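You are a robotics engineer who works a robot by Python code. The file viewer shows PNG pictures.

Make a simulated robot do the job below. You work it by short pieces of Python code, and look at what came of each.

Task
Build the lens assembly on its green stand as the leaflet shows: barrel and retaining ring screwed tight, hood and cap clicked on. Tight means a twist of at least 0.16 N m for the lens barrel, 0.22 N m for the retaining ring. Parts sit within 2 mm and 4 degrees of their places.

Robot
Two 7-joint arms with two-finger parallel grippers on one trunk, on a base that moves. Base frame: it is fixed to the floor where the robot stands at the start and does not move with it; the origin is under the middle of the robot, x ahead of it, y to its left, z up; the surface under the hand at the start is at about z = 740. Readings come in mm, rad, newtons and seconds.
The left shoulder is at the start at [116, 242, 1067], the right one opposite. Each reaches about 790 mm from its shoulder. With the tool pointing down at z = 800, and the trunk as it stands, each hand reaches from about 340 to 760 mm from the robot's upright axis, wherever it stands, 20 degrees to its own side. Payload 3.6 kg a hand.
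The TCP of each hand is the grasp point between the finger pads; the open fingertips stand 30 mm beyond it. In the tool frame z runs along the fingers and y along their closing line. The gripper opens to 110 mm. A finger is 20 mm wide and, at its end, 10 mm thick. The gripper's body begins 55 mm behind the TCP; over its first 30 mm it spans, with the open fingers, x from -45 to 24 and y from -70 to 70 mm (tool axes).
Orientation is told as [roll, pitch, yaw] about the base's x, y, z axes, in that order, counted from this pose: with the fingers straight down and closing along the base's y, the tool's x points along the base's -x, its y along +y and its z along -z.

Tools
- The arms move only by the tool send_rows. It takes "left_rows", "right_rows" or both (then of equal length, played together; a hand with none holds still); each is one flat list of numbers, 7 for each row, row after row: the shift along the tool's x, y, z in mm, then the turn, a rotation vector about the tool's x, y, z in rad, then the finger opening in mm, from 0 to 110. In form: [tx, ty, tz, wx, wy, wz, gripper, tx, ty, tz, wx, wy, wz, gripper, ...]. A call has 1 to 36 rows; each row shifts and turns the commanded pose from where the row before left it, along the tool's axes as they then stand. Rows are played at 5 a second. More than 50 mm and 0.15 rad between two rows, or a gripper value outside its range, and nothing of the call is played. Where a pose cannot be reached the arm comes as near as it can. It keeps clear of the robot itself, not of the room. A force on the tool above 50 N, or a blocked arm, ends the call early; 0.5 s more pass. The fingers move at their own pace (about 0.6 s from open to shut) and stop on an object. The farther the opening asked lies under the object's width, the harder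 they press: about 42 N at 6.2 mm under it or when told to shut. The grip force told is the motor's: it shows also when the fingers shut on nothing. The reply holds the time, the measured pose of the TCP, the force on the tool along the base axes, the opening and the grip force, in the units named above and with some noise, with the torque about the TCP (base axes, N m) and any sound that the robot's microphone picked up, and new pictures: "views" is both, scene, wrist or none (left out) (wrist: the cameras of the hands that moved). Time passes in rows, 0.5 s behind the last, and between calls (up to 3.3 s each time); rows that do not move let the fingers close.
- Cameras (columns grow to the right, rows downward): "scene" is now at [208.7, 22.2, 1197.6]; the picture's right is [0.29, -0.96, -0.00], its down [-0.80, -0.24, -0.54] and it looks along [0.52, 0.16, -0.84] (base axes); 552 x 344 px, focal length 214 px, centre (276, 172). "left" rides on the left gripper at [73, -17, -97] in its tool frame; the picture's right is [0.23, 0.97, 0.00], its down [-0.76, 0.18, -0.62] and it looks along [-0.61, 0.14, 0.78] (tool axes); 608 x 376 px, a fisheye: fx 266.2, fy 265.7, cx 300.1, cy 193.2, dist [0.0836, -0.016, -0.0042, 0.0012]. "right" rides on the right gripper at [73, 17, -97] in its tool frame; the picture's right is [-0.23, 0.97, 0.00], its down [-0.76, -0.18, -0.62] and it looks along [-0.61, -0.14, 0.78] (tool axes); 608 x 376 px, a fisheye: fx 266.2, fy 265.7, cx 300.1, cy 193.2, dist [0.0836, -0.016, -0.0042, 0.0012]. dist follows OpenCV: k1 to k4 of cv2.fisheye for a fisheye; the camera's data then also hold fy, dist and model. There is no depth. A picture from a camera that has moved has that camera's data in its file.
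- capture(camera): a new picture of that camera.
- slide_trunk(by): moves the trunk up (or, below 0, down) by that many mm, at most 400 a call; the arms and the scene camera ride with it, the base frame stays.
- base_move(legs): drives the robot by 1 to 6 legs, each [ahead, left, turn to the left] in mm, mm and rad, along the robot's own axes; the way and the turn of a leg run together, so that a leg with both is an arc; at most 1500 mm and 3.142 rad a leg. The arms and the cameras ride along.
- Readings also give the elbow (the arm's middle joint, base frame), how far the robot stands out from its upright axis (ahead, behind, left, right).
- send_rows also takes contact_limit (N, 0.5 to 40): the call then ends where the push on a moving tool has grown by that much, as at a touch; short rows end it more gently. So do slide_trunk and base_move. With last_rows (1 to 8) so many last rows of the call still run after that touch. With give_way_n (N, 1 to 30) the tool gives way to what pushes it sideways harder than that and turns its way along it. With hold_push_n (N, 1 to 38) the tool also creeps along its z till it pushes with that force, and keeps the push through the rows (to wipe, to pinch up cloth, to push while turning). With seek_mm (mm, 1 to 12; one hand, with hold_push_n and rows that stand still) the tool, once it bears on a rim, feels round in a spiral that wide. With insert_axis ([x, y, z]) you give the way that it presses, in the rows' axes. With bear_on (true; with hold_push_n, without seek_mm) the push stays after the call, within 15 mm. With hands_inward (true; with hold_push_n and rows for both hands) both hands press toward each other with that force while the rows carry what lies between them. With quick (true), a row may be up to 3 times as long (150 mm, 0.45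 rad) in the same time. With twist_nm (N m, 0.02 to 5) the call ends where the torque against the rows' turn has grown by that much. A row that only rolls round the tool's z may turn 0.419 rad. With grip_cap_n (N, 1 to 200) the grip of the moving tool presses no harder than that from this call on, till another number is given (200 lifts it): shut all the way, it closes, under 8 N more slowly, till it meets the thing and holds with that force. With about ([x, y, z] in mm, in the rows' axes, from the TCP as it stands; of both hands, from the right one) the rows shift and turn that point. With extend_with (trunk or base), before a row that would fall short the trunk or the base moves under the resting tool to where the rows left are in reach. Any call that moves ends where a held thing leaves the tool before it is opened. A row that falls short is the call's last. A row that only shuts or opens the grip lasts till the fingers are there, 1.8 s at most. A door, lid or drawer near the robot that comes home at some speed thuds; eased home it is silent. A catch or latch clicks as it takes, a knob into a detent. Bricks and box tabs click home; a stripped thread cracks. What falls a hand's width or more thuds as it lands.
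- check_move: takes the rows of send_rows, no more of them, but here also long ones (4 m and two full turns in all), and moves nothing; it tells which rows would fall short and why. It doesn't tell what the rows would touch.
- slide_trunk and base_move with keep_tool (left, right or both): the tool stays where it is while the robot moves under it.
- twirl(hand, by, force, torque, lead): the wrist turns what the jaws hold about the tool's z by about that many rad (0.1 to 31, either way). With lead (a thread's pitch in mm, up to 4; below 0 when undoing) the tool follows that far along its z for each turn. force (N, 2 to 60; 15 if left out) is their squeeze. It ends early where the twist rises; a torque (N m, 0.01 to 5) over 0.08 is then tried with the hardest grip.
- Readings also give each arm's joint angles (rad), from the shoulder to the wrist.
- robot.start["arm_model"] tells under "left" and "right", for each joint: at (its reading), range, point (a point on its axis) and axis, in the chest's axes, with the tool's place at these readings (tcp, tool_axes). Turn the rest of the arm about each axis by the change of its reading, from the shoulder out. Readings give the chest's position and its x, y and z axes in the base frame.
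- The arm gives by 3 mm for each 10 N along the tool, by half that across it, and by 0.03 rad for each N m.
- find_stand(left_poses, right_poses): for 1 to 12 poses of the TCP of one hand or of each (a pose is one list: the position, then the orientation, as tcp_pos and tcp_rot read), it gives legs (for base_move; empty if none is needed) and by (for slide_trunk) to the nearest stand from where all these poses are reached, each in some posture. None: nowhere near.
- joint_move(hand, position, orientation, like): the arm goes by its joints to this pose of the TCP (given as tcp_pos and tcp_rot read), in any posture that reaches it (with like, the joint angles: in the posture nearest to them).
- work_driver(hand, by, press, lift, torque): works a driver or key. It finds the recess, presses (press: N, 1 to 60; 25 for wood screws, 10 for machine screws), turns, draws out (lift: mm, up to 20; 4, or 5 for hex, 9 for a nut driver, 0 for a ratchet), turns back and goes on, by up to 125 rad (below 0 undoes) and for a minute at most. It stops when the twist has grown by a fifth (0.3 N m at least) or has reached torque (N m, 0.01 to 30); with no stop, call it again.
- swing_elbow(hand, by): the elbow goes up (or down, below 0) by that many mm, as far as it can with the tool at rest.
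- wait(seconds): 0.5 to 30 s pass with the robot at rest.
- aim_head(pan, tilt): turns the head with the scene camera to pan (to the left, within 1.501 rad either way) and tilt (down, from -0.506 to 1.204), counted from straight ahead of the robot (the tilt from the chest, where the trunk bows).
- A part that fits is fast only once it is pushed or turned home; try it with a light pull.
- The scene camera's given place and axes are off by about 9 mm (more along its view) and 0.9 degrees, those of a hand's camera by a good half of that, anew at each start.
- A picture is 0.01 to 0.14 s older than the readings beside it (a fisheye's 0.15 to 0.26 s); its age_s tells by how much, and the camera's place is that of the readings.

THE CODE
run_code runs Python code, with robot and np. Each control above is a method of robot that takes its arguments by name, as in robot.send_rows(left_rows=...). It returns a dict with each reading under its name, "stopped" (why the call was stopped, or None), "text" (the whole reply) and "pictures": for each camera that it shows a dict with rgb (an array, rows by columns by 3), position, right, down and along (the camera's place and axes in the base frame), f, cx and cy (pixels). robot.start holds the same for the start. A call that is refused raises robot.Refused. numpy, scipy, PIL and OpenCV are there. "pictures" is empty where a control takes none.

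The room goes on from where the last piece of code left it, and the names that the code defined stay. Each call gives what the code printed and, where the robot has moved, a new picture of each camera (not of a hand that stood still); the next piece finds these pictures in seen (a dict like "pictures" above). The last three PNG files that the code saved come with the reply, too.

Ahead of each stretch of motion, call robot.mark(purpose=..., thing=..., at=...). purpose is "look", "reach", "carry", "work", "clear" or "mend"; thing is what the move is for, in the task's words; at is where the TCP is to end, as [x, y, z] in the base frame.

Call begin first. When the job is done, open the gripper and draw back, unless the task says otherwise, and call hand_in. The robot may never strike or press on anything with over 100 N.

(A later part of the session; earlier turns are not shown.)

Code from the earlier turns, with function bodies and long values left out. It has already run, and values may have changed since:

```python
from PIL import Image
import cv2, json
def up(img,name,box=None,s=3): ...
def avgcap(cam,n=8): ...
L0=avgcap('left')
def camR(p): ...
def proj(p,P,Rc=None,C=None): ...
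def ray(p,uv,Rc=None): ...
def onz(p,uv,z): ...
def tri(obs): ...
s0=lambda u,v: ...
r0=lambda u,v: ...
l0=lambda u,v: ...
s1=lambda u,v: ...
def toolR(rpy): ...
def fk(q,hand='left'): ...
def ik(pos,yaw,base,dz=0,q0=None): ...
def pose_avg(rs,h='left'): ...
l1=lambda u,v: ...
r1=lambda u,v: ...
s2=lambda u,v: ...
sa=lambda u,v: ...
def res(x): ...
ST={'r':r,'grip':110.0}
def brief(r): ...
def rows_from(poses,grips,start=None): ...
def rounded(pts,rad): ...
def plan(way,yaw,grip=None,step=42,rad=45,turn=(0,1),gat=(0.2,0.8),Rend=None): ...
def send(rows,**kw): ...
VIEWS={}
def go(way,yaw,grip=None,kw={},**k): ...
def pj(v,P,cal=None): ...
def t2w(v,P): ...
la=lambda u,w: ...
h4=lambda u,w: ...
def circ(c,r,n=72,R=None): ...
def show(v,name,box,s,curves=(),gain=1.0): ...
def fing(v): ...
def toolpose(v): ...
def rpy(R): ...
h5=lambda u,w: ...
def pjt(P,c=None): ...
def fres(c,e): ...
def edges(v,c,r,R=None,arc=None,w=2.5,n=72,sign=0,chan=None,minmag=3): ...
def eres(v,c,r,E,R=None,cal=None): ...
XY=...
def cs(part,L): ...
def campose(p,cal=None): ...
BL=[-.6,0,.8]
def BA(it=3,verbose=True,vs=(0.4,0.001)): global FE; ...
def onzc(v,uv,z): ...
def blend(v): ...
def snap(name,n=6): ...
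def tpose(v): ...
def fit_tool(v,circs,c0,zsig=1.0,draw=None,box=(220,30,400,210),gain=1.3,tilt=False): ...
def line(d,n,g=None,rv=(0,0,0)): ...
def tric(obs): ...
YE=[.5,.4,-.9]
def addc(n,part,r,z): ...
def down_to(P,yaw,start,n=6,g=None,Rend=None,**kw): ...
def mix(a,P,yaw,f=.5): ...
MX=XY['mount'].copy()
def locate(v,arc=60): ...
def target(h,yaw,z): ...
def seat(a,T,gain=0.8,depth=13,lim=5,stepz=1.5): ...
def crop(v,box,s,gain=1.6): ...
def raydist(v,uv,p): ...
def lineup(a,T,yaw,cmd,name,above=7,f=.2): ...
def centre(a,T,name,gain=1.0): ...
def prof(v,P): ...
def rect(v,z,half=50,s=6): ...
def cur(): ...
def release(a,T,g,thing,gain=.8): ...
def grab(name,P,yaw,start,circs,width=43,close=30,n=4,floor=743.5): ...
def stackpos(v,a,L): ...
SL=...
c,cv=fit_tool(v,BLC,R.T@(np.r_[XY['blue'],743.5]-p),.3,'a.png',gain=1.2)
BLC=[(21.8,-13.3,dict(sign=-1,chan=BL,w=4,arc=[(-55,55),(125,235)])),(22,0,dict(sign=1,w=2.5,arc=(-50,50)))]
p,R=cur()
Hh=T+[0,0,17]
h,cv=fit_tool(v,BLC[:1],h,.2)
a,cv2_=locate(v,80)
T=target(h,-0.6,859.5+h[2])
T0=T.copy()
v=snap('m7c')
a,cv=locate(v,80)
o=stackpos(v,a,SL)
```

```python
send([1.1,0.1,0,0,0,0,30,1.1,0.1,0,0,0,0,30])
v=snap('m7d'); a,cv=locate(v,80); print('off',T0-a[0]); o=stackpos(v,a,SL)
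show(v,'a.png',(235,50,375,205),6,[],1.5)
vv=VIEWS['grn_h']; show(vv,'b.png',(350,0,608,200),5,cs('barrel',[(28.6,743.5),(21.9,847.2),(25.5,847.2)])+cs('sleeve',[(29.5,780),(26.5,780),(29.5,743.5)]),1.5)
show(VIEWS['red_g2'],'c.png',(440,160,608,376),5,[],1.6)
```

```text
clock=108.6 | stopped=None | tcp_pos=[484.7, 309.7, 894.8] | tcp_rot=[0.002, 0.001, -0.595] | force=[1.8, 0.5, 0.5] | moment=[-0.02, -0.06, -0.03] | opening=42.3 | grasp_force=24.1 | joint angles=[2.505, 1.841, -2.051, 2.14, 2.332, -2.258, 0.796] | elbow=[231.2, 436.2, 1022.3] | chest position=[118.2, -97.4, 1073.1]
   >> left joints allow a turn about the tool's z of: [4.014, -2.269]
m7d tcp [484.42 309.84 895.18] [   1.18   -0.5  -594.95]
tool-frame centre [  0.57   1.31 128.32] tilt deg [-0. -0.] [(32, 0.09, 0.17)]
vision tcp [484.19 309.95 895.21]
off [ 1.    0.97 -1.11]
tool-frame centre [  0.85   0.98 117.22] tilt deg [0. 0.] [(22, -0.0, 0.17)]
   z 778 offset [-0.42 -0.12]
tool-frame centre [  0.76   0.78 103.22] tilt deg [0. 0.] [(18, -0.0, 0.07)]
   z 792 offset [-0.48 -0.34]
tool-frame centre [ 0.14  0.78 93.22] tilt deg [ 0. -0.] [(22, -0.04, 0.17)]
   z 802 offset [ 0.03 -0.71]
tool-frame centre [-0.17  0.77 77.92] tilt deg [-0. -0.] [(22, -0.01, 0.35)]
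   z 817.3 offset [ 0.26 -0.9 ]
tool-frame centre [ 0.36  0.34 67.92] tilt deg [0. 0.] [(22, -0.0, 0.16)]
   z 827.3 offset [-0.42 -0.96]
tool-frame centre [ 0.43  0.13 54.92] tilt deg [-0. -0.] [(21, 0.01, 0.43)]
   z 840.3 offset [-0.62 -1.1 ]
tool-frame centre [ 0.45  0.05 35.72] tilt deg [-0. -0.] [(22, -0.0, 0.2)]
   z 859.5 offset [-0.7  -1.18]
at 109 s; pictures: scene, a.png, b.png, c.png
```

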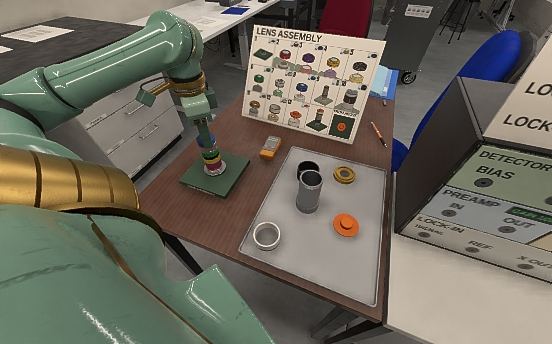

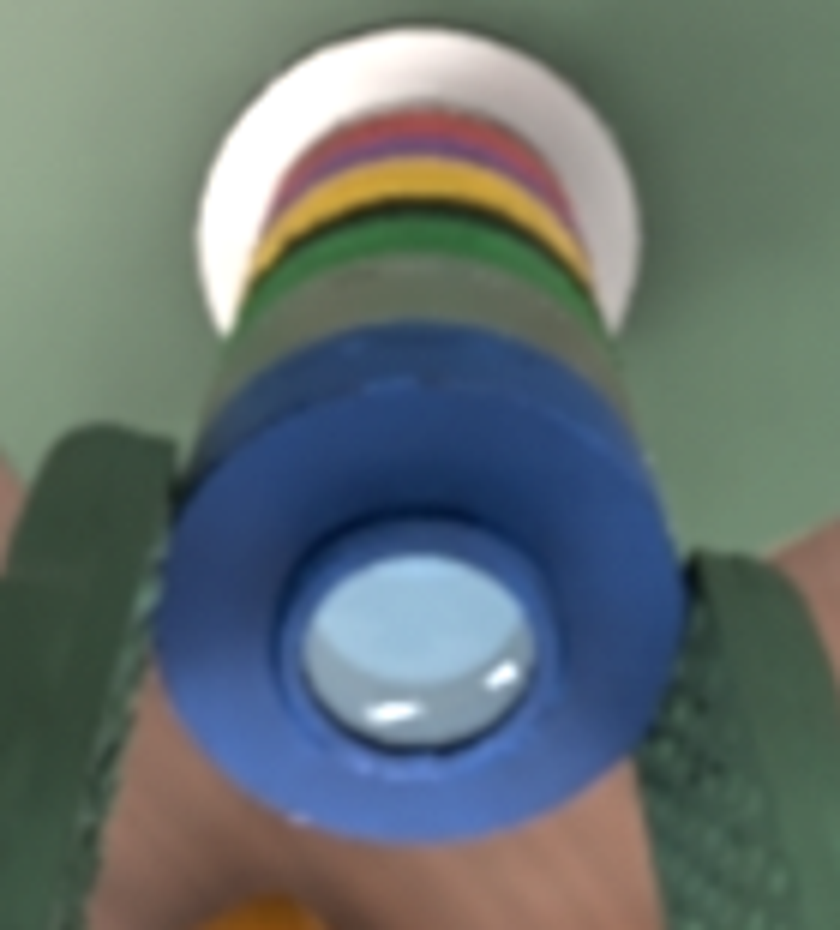

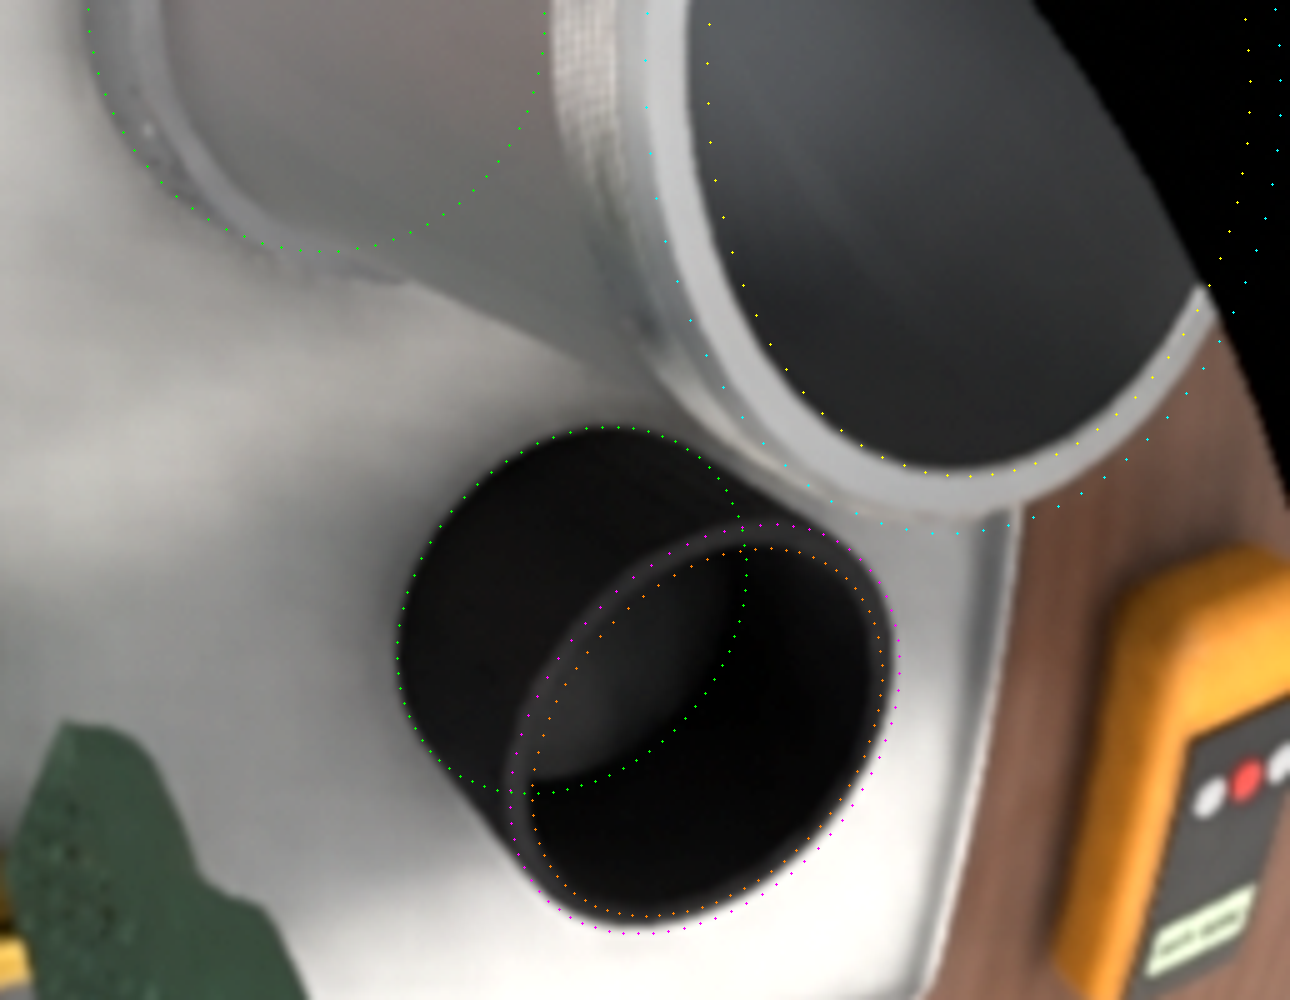

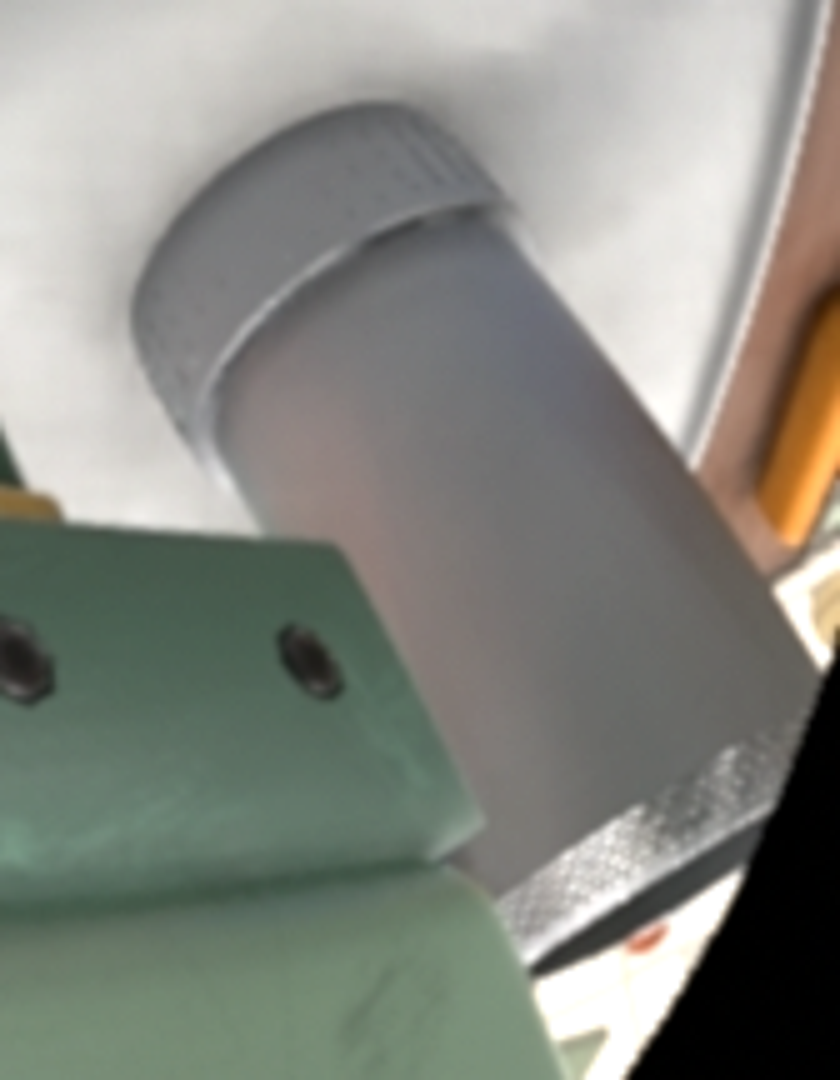

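```python
send([-0.2,1.1,0,0,0,0,30])
v=snap('m7e'); a,cv=locate(v,80); print('off',T0-a[0]); o=stackpos(v,a,SL)
if np.linalg.norm((T0-a[0])[:2])<0.9:
    release(a,a[0],64,'blue lens')
    robot.mark(purpose='reach',thing='lens barrel',at=[*XY['barrel'],815])
    p,R=cur(); Hh=np.r_[XY['barrel'],890]
    go([[p[0],p[1],935],[*Hh[:2],935],Hh],0.2,rad=[16,35],turn=(0.12,0.85),step=40)
    v=snap('bar_h'); p,R=tpose(v)
    BAC=[(22.3,-103.7,dict(sign=1,w=4)),(28.6,0,dict(sign=1,w=2.5,arc=(-50,50)))]
    c,cv=fit_tool(v,BAC,R.T@(np.r_[XY['barrel'],743.5]-p),.3,'a.png',gain=1.4); print(p+R@c)
```

```text
clock=109.2 | stopped=None | tcp_pos=[484.3, 310.4, 895.4] | tcp_rot=[-0.001, 0.0, -0.594] | force=[-0.6, -0.5, 1.2] | moment=[0.06, -0.04, 0.0] | opening=42.3 | grasp_force=24.6 | joint angles=[2.503, 1.838, -2.051, 2.135, 2.33, -2.257, 0.792] | elbow=[231.2, 436.2, 1022.3] | chest position=[118.0, -97.4, 1073.1]
   >> left joints allow a turn about the tool's z of: [4.014, -2.269]
m7e tcp [484.28 310.31 895.98] [   0.09   -0.3  -594.42]
tool-frame centre [ -0.22   0.06 129.08] tilt deg [-0.  0.] [(32, 0.0, 0.12)]
vision tcp [484.32 311.53 895.98]
off [ 0.87 -0.6  -1.87]
tool-frame centre [ -0.06  -0.2  117.98] tilt deg [0. 0.] [(22, 0.0, 0.23)]
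   z 778 offset [-0.28 -0.13]
tool-frame centre [ -0.16  -0.54 103.98] tilt deg [ 0. -0.] [(18, 0.0, 0.11)]
   z 792 offset [-0.4  -0.46]
tool-frame centre [-0.76 -0.51 93.98] tilt deg [-0.  0.] [(22, -0.01, 0.09)]
   z 802 offset [ 0.12 -0.77]
tool-frame centre [-0.72 -0.56 78.68] tilt deg [-0. -0.] [(22, 0.01, 0.45)]
   z 817.3 offset [ 0.04 -0.79]
tool-frame centre [ 0.14 -0.67 68.68] tilt deg [0. 0.] [(22, 0.0, 0.16)]
   z 827.3 offset [-0.73 -0.4 ]
tool-frame centre [ 0.23 -0.57 55.68] tilt deg [-0. -0.] [(21, 0.1, 0.41)]
   z 840.3 offset [-0.75 -0.26]
tool-frame centre [ 0.2  -0.02 36.48] tilt deg [ 0. -0.] [(22, -0.02, 0.18)]
   z 859.5 offset [-0.42  0.18]
at 109 s; pictures: scene
```

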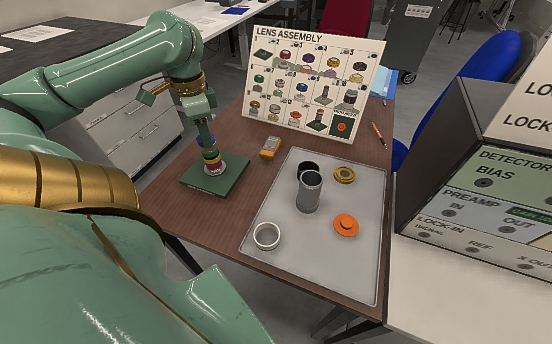

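```python
release(a,a[0],64,'blue lens')
robot.mark(purpose='reach',thing='lens barrel',at=[*XY['barrel'],815])
p,R=cur(); Hh=np.r_[XY['barrel'],890]
go([[p[0],p[1],938],[*Hh[:2],938],Hh],0.2,rad=[16,35],turn=(0.12,0.85),step=40)
v=snap('bar_h'); p,R=tpose(v)
BAC=[(22.3,-103.7,dict(sign=1,w=4)),(28.6,0,dict(sign=1,w=2.5,arc=(-50,50)))]
c,cv=fit_tool(v,BAC,R.T@(np.r_[XY['barrel'],743.5]-p),.3,'a.png',gain=1.4,box=(220,15,400,195)); print(p+R@c)
```

```text
clock=109.7 | stopped=None | tcp_pos=[484.4, 309.7, 894.6] | tcp_rot=[-0.001, 0.001, -0.594] | force=[-0.5, -0.3, -0.7] | moment=[0.01, -0.01, 0.01] | opening=64.3 | grasp_force=0.0 | joint angles=[2.503, 1.84, -2.051, 2.136, 2.328, -2.255, 0.794] | elbow=[231.2, 436.2, 1022.3] | chest position=[118.1, -97.4, 1073.1]
   >> left_mean force: [-0.15, -0.02, 0.5]
   >> right_mean force: [0.16, -0.01, 0.3]
   >> left joints allow a turn about the tool's z of: [4.014, -2.269]
clock=112.3 | stopped=None | tcp_pos=[522.0, 37.0, 889.9] | tcp_rot=[0.002, 0.001, 0.195] | force=[0.2, 0.0, -0.3] | moment=[-0.01, 0.01, 0.0] | opening=64.3 | grasp_force=0.0 | joint angles=[2.225, 0.923, -1.988, 2.133, 2.201, -1.63, 2.077] | elbow=[443.8, 309.7, 1141.1] | chest position=[118.1, -97.5, 1073.1]
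   >> left joints allow a turn about the tool's z of: [5.76, -1.222]
bar_h tcp [522.21  36.62 890.71] [  2.23   1.39 194.9 ]
tool-frame centre [  0.14  -0.17 147.95] tilt deg [ 0. -0.] [(72, 0.0, 0.15), (20, 0.25, 0.27)]
[521.83  36.71 742.75]
at 112 s; pictures: scene, left, a.png
```

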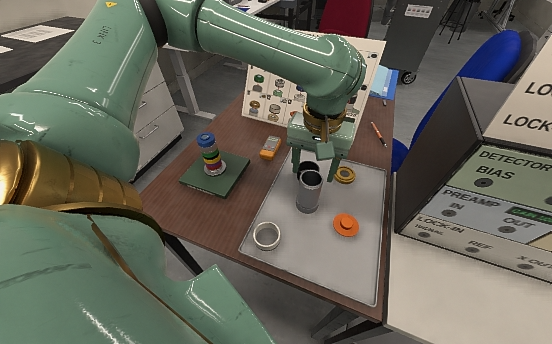

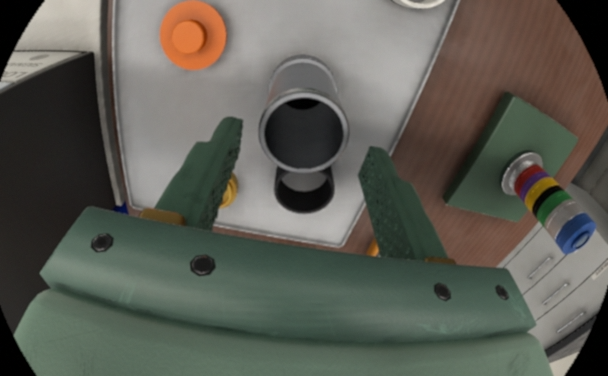

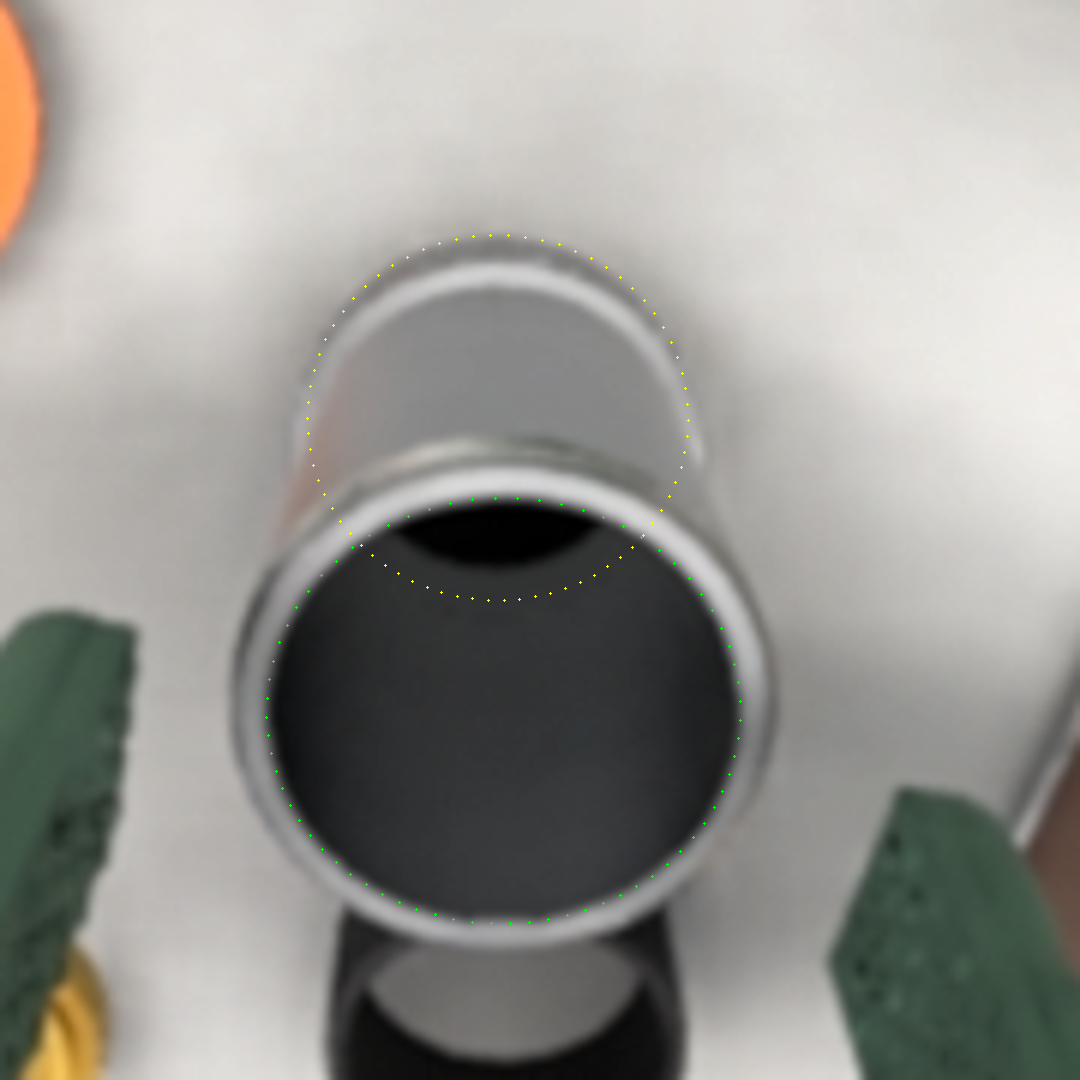

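```python
def side(v,c,z0,z1,half=45,s=6,gain=1.3):
    R_,C=campose(v); d=np.r_[np.array(c)-C[:2],0]; d/=np.linalg.norm(d); t=np.array([d[1],-d[0],0])
    X,Z=np.meshgrid(np.arange(-half,half,1/s),np.arange(z1,z0,-1/s)); P=np.r_[c,0]-22*d+X[...,None]*t+Z[...,None]*np.array([0,0,1.])
    q=pj(v,P.reshape(-1,3)).reshape(*X.shape,2).astype(np.float32); im=cv2.remap(np.clip(v['rgb']*gain,0,255).astype(np.uint8),q[...,0],q[...,1],cv2.INTER_CUBIC)
    for z in range(int(z0/10+1)*10,int(z1),10): cv2.putText(im,f'{z}-',(0,int((z1-z)*s)+4),0,.45,(255,255,0),1)
    return im
Image.fromarray(side(v,MX,745,925)).save('b.png')
down_to([*(p+R@c)[:2],817],0.2,mix((p,R),Hh,0.2,.2),n=6)
v=snap('bar_g')
BAC=[(22.3,-103.7,dict(sign=1,w=4,arc=(-60,60))),(28.6,0,dict(sign=1,w=2.5,arc=(-45,45)))]
c,cv=fit_tool(v,BAC,[0,0,v['tcp'][0][2]-743.3],.3,'a.png',gain=1.4,box=(190,60,420,270))
```

```text
clock=113.7 | stopped=None | tcp_pos=[521.7, 37.9, 816.0] | tcp_rot=[0.0, 0.001, 0.195] | force=[-0.2, 0.7, -0.3] | moment=[0.0, 0.0, 0.0] | opening=64.3 | grasp_force=0.0 | joint angles=[2.033, 0.911, -2.021, 2.115, 1.953, -1.492, 2.059] | elbow=[457.1, 303.6, 1100.4] | chest position=[118.2, -97.5, 1073.0]
   >> left joints allow a turn about the tool's z of: [5.236, -1.047]
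bar_g tcp [520.99  38.33 816.15] [  0.72   1.34 195.74]
tool-frame centre [-0.1  -0.47 74.87] tilt deg [ 0. -0.] [(24, -0.09, 0.18), (18, 0.23, 0.22)]
at 114 s; pictures: scene, left, b.png, a.png
```

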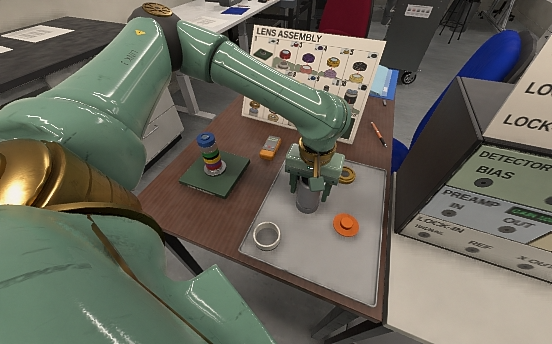

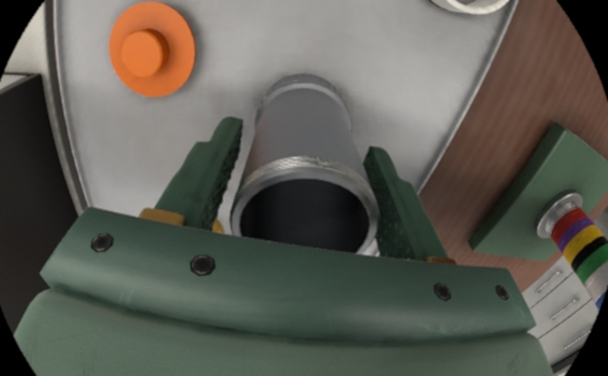

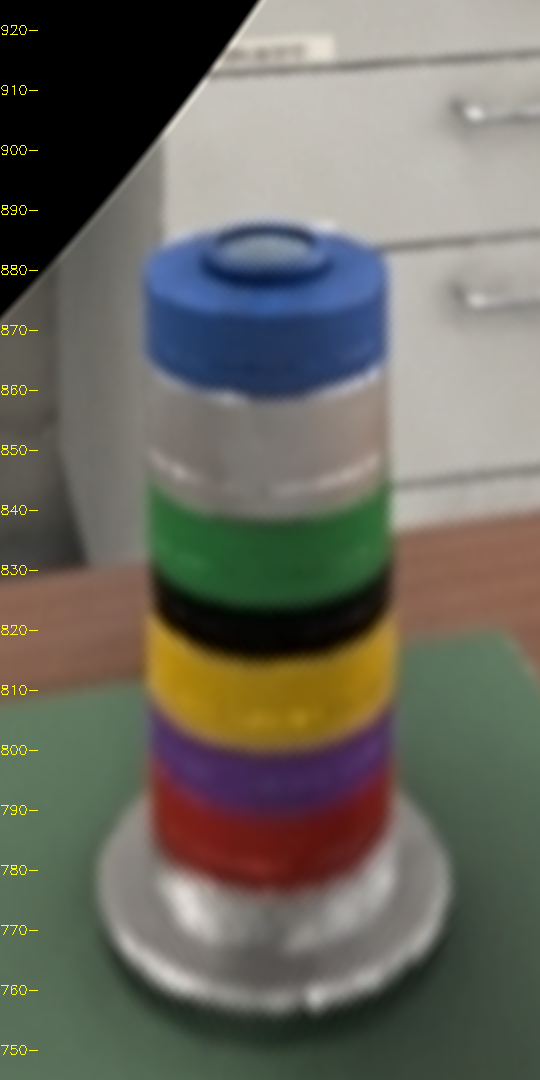

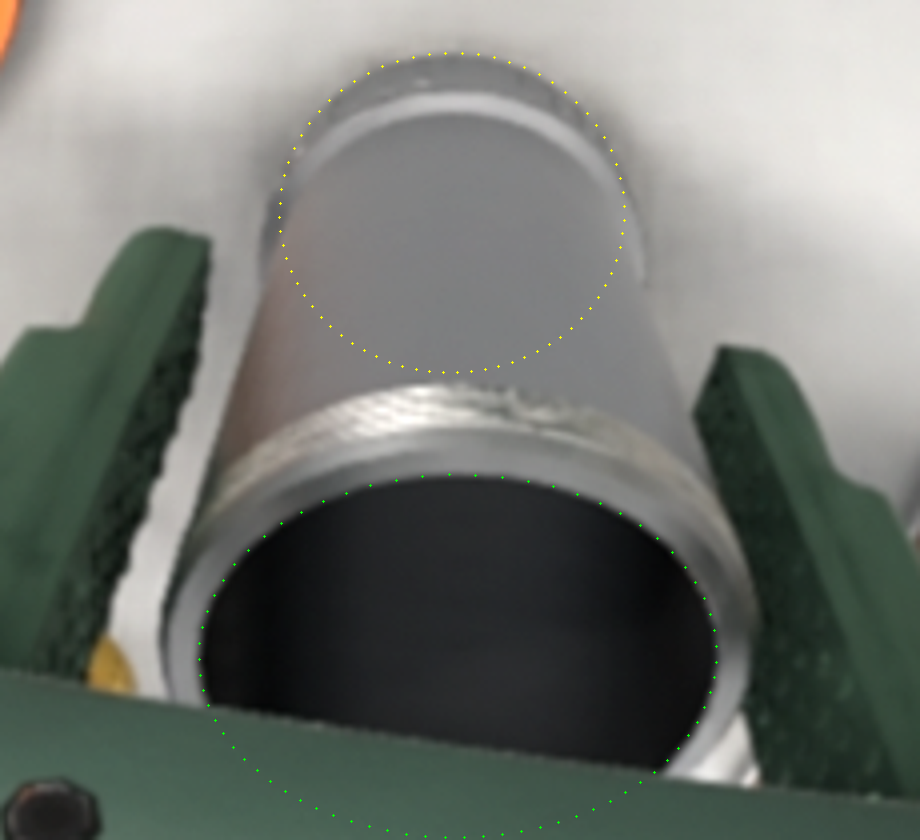

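```python
r=send([0,0,0,0,0,0,36]); assert 46<r['left_opening']<53
v=snap('bar_c'); hz=(v['tcp'][0][2]+VIEWS['bar_g']['tcp'][0][2])/2-743.2
h,cv=fit_tool(v,BAC,[0,0,hz],.2); hb,_=fit_tool(v,BAC[1:],[0,0,hz],.01); fit_tool(v,BAC[:1],[0,0,hz],.01)
robot.mark(purpose='carry',thing='lens barrel',at=[MX[0],MX[1],846])
p,R=cur(); YB=1.15; Hh=target(hb,YB,963)
go([[p[0],p[1],985],[*Hh[:2],985],Hh],YB,rad=[80,20],turn=(0.3,0.95),step=38)
v=snap('m8'); p,R=tpose(v)
show(v,'a.png',(240,30,370,160),8,[circ([*MX,766.9],30.8),circ([*MX,873],22),circ(p+R@hb,28.6,72,R)],1.3)
```

```text
clock=115.0 | stopped=None | tcp_pos=[521.3, 38.2, 816.2] | tcp_rot=[-0.001, 0.003, 0.204] | force=[1.3, -0.2, 0.2] | moment=[0.0, -0.06, -0.01] | opening=51.3 | grasp_force=25.4 | joint angles=[2.035, 0.911, -2.021, 2.117, 1.955, -1.492, 2.066] | elbow=[457.1, 303.6, 1100.4] | chest position=[118.2, -97.5, 1073.0]
   >> left_mean force: [-0.19, -0.14, 0.1]
   >> right_mean force: [0.14, -0.22, -0.28]
   >> left joints allow a turn about the tool's z of: [5.236, -1.047]
bar_c tcp [520.92  37.68 816.39] [  0.26   2.5  205.33]
tool-frame centre [-0.62 -0.09 73.07] tilt deg [ 0. -0.] [(24, -0.05, 0.15), (18, -0.0, 0.17)]
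tool-frame centre [-0.65 -0.23 73.07] tilt deg [-0.  0.] [(18, 0.0, 0.14)]
tool-frame centre [-0.62 -0.08 73.07] tilt deg [-0.  0.] [(24, -0.07, 0.14)]
clock=118.4 | stopped=None | tcp_pos=[486.8, 311.8, 961.0] | tcp_rot=[0.0, 0.0, 1.147] | force=[0.6, -0.2, -3.3] | moment=[0.0, 0.0, 0.0] | opening=51.3 | grasp_force=25.3 | joint angles=[2.368, 1.758, -1.737, 2.087, 2.646, -2.491, 2.726] | elbow=[246.1, 439.1, 1049.0] | chest position=[118.1, -97.2, 1073.4]
   >> left joints allow a turn about the tool's z of: [5.934, -0.349]
m8 tcp [485.69 311.56 961.71] [   0.9    -0.59 1147.74]
at 118 s; pictures: scene, left, a.png
```

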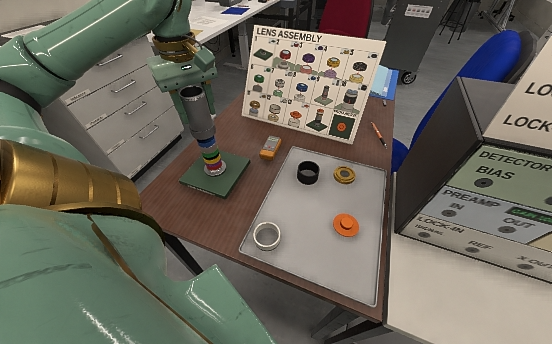

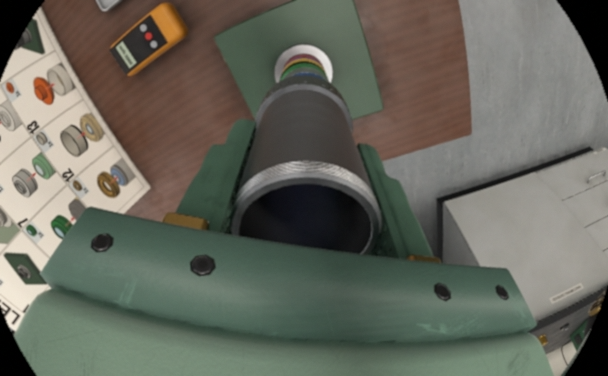

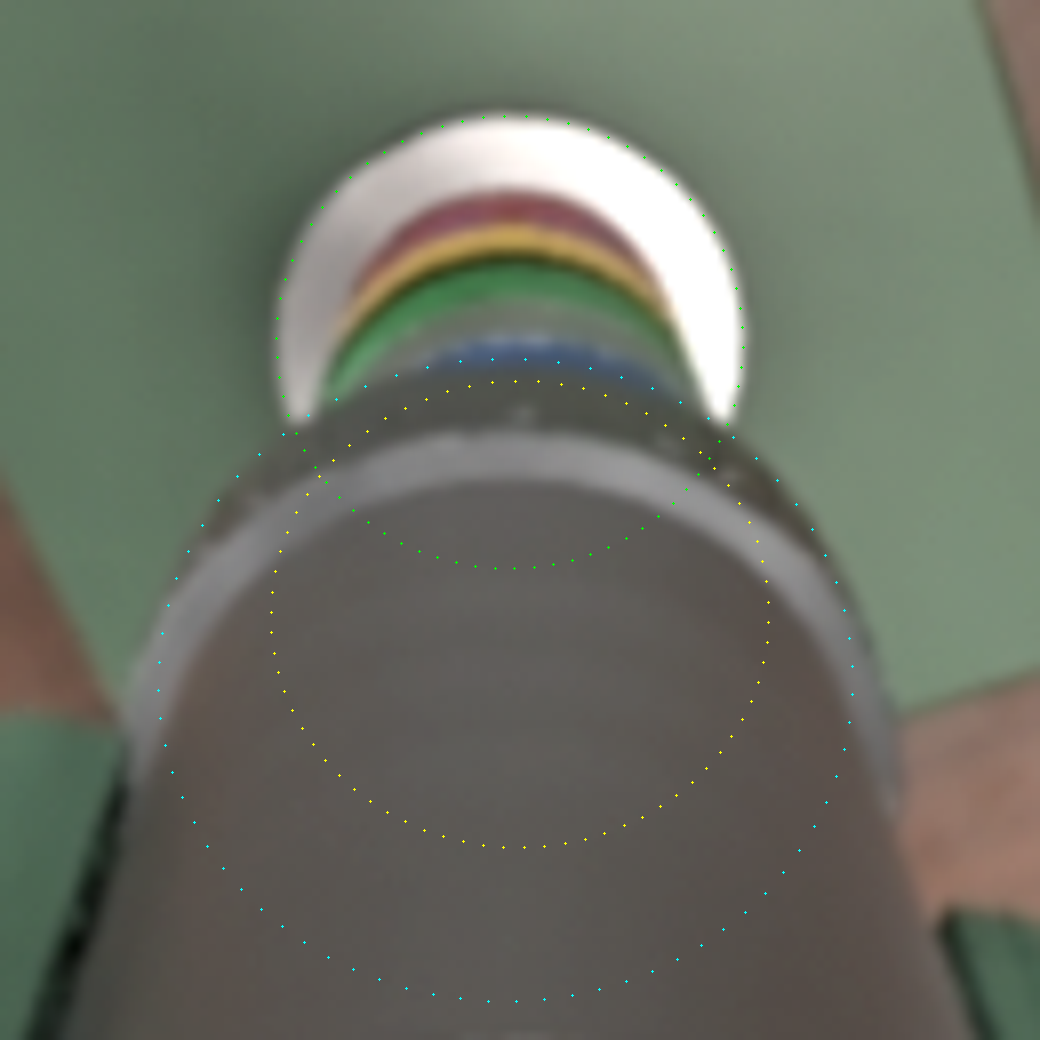

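```python
a,_=locate(v,90); h,_=fit_tool(v,BAC[:1],h,.01); T=target(h,YB,873+h[2]); print('to go',T-a[0]); stackpos(v,a,[(815.5,dict(sign=1,chan=YE,arc=(-45,45)))])
down_to(T+[0,0,3],YB,mix(a,Hh,YB,.2),n=3)
v=snap('m8b'); a,_=locate(v,90); print('to go',T-a[0])
seat(a,T,gain=.7,depth=24,stepz=2.5,lim=4)
v=snap('m8c'); a,_=locate(v,90); print('off',T-a[0])
show(v,'a.png',(240,30,370,160),6,[],1.3)
```

```text
tool-frame centre [  0.43   0.66 194.82] tilt deg [0. 0.] [(36, 0.0, 0.14)]
vision tcp [485.48 311.39 961.72]
tool-frame centre [-0.63 -0.07 73.07] tilt deg [0. 0.] [(24, -0.0, 0.23)]
to go [ -1.21  -0.49 -15.65]
tool-frame centre [  0.4    0.54 146.22] tilt deg [-0. -0.] [(18, -0.02, 0.27)]
   z 815.5 offset [ 0.15 -0.07]
clock=119.3 | stopped=None | tcp_pos=[485.0, 311.1, 948.6] | tcp_rot=[0.002, 0.0, 1.146] | force=[-0.7, -0.5, -1.8] | moment=[0.0, 0.04, -0.02] | opening=51.3 | grasp_force=25.3 | joint angles=[2.283, 1.772, -1.703, 2.103, 2.557, -2.391, 2.648] | elbow=[244.5, 443.0, 1052.4] | chest position=[117.9, -97.2, 1073.5]
   >> left joints allow a turn about the tool's z of: [5.934, -0.349]
m8b tcp [484.93 311.3  948.5 ] [   2.57   -0.26 1147.05]
tool-frame centre [ -0.51   0.36 181.61] tilt deg [-0.  0.] [(36, -0.0, 0.15)]
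vision tcp [485.11 310.59 948.51]
to go [-0.84  0.3  -2.44]
clock=121.8 | stopped=None | tcp_pos=[485.8, 311.6, 923.6] | tcp_rot=[0.002, 0.0, 1.146] | force=[0.8, -0.5, -1.6] | moment=[-0.02, -0.02, 0.0] | opening=51.3 | grasp_force=25.5 | joint angles=[2.222, 1.792, -1.738, 2.121, 2.417, -2.246, 2.538] | elbow=[236.5, 442.6, 1051.4] | chest position=[117.4, -98.4, 1076.1]
   >> left joints allow a turn about the tool's z of: [5.934, -0.524]
m8c tcp [484.66 312.11 924.28] [   1.62    0.42 1147.45]
tool-frame centre [ -0.12  -0.17 157.39] tilt deg [ 0. -0.] [(36, -0.01, 0.13)]
vision tcp [484.64 311.36 924.29]
off [-0.38 -0.46 21.77]
at 122 s; pictures: scene, left, a.png
```

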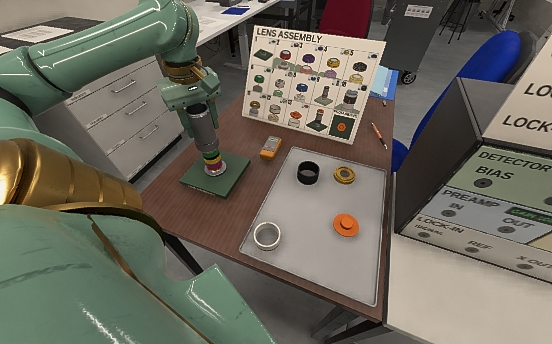

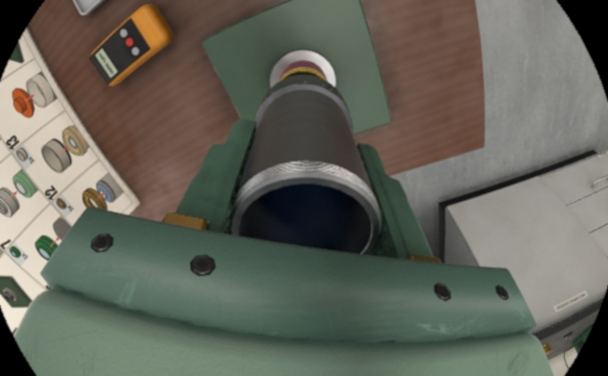

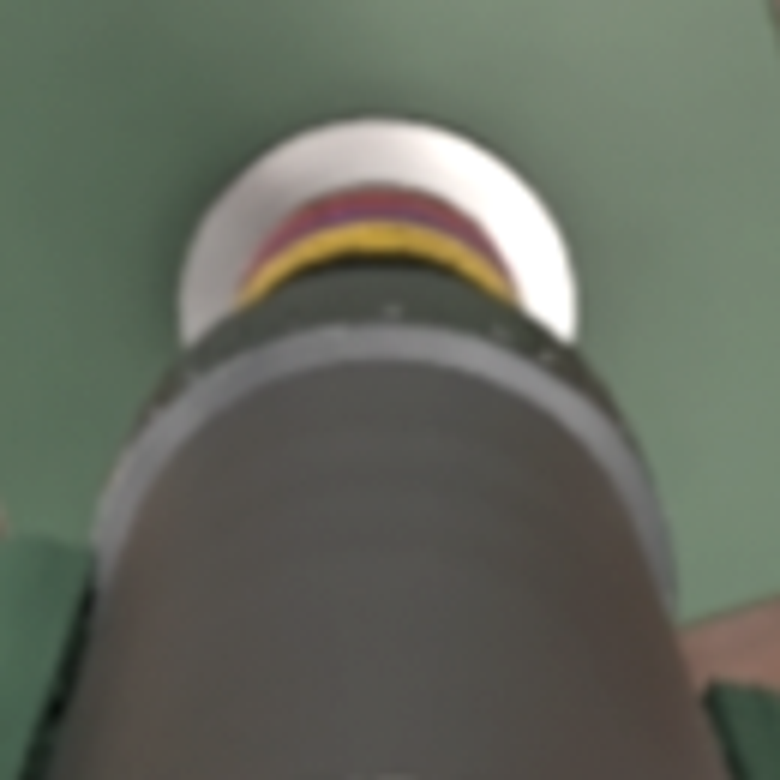

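```python
g=ST['grip']; d=a[1].T@np.array([-0.2,-0.3,-65])/13
send((list(d)+[0,0,0,g])*13+[0,0,2,0,0,0,g]*11,contact_limit=6)
v=snap('m8d'); p,R=tpose(v); print('bottom',p[2]-h[2])
show(v,'a.png',(190,50,420,270),5,[circ([*MX,766.9],30.8)],1.3)
```

```text
clock=126.7 | stopped=stopped in row 22 (left hand): the force on the tool changed by as much as was asked; the commanded pose now lies on the row's line, as far along as the tool got | tcp_pos=[485.1, 310.1, 843.4] | tcp_rot=[0.0, -0.002, 1.146] | force=[-2.1, -0.3, -1.3] | moment=[0.03, -0.09, 0.0] | opening=51.2 | grasp_force=25.0 | joint angles=[2.185, 1.819, -1.979, 2.128, 2.066, -1.887, 2.323] | elbow=[228.1, 440.2, 1044.6] | chest position=[117.3, -98.6, 1075.7]
   >> left joints allow a turn about the tool's z of: [5.585, -0.698]
   >> stopped in row 22 (left hand): the force on the tool changed by as much as was asked; the commanded pose now lies on the row's line, as far along as the tool got
m8d tcp [484.65 310.43 843.67] [   0.3    -1.16 1146.32]
bottom 770.600635594062
at 127 s; pictures: scene, left, a.png
```

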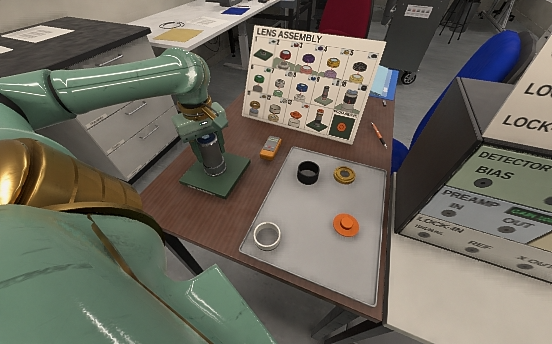

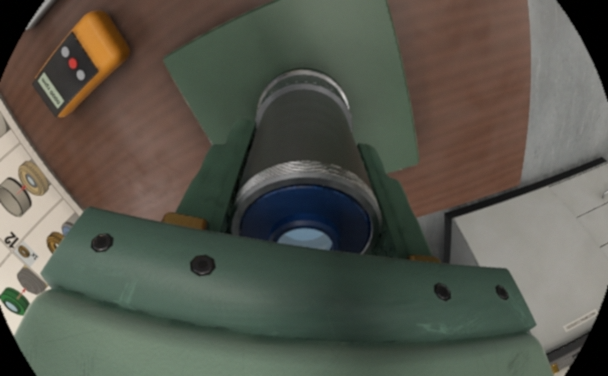

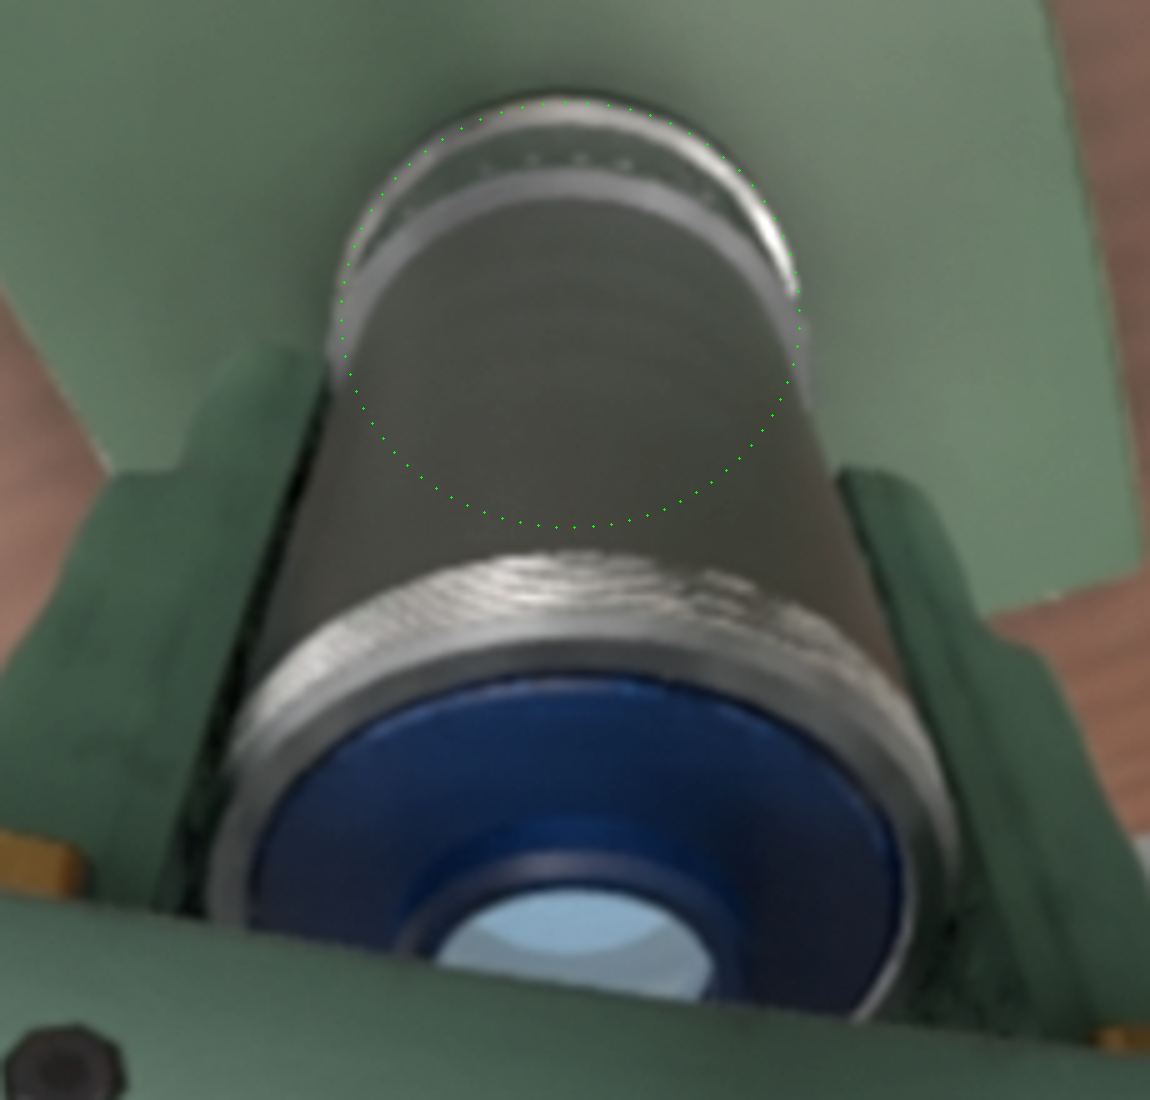

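```python
robot.mark(purpose='work',thing='lens barrel',at=[484.5,311,840])
d=R.T@np.array([-0.4,0.2,0])
rows=[d[0],d[1],0,0,0,0.08,g]+[0,0,0,0,0,0.148,g]*35
r=send(rows,hold_push_n=3,twist_nm=0.13,grip_cap_n=10,about=[float(h[0]),float(h[1]),0.0])
v=snap('m8e'); p,R=tpose(v); print('bottom',p[2]-h[2])
SC=onzc(L0,[l0(930,68),l0(1333,103),l0(1278,465),l0(922,440)],756); print(SC)
def outline(): return np.vstack([np.linspace(SC[i],SC[(i+1)%4],30) for i in range(4)])
show(v,'a.png',(120,0,480,270),3,[circ([*MX,766.9],30.8),outline()],1.3)
show(VIEWS['m8d'],'b.png',(120,0,480,270),3,[circ([*MX,766.9],30.8),outline()],1.3)
```

```text
clock=134.3 | stopped=None | tcp_pos=[486.7, 309.9, 842.3] | tcp_rot=[0.0, -0.001, 2.17] | force=[-2.6, 1.0, -1.2] | moment=[0.0, -0.01, 0.05] | opening=51.1 | grasp_force=7.1 | joint angles=[2.077, 1.808, -1.895, 2.126, 2.056, -1.841, -2.957] | elbow=[227.2, 441.5, 1046.8] | chest position=[117.5, -98.5, 1075.6]
   >> left joints allow a turn about the tool's z of: [0.0, -5.934]
m8e tcp [485.02 310.78 842.93] [  -0.52   -1.09 2170.49]
bottom 769.8680630803823
[[424.3  226.32 756.  ]
 [400.17 371.09 756.  ]
 [545.66 397.28 756.  ]
 [569.53 249.93 756.  ]]
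at 134 s; pictures: scene, left, a.png, b.png
```

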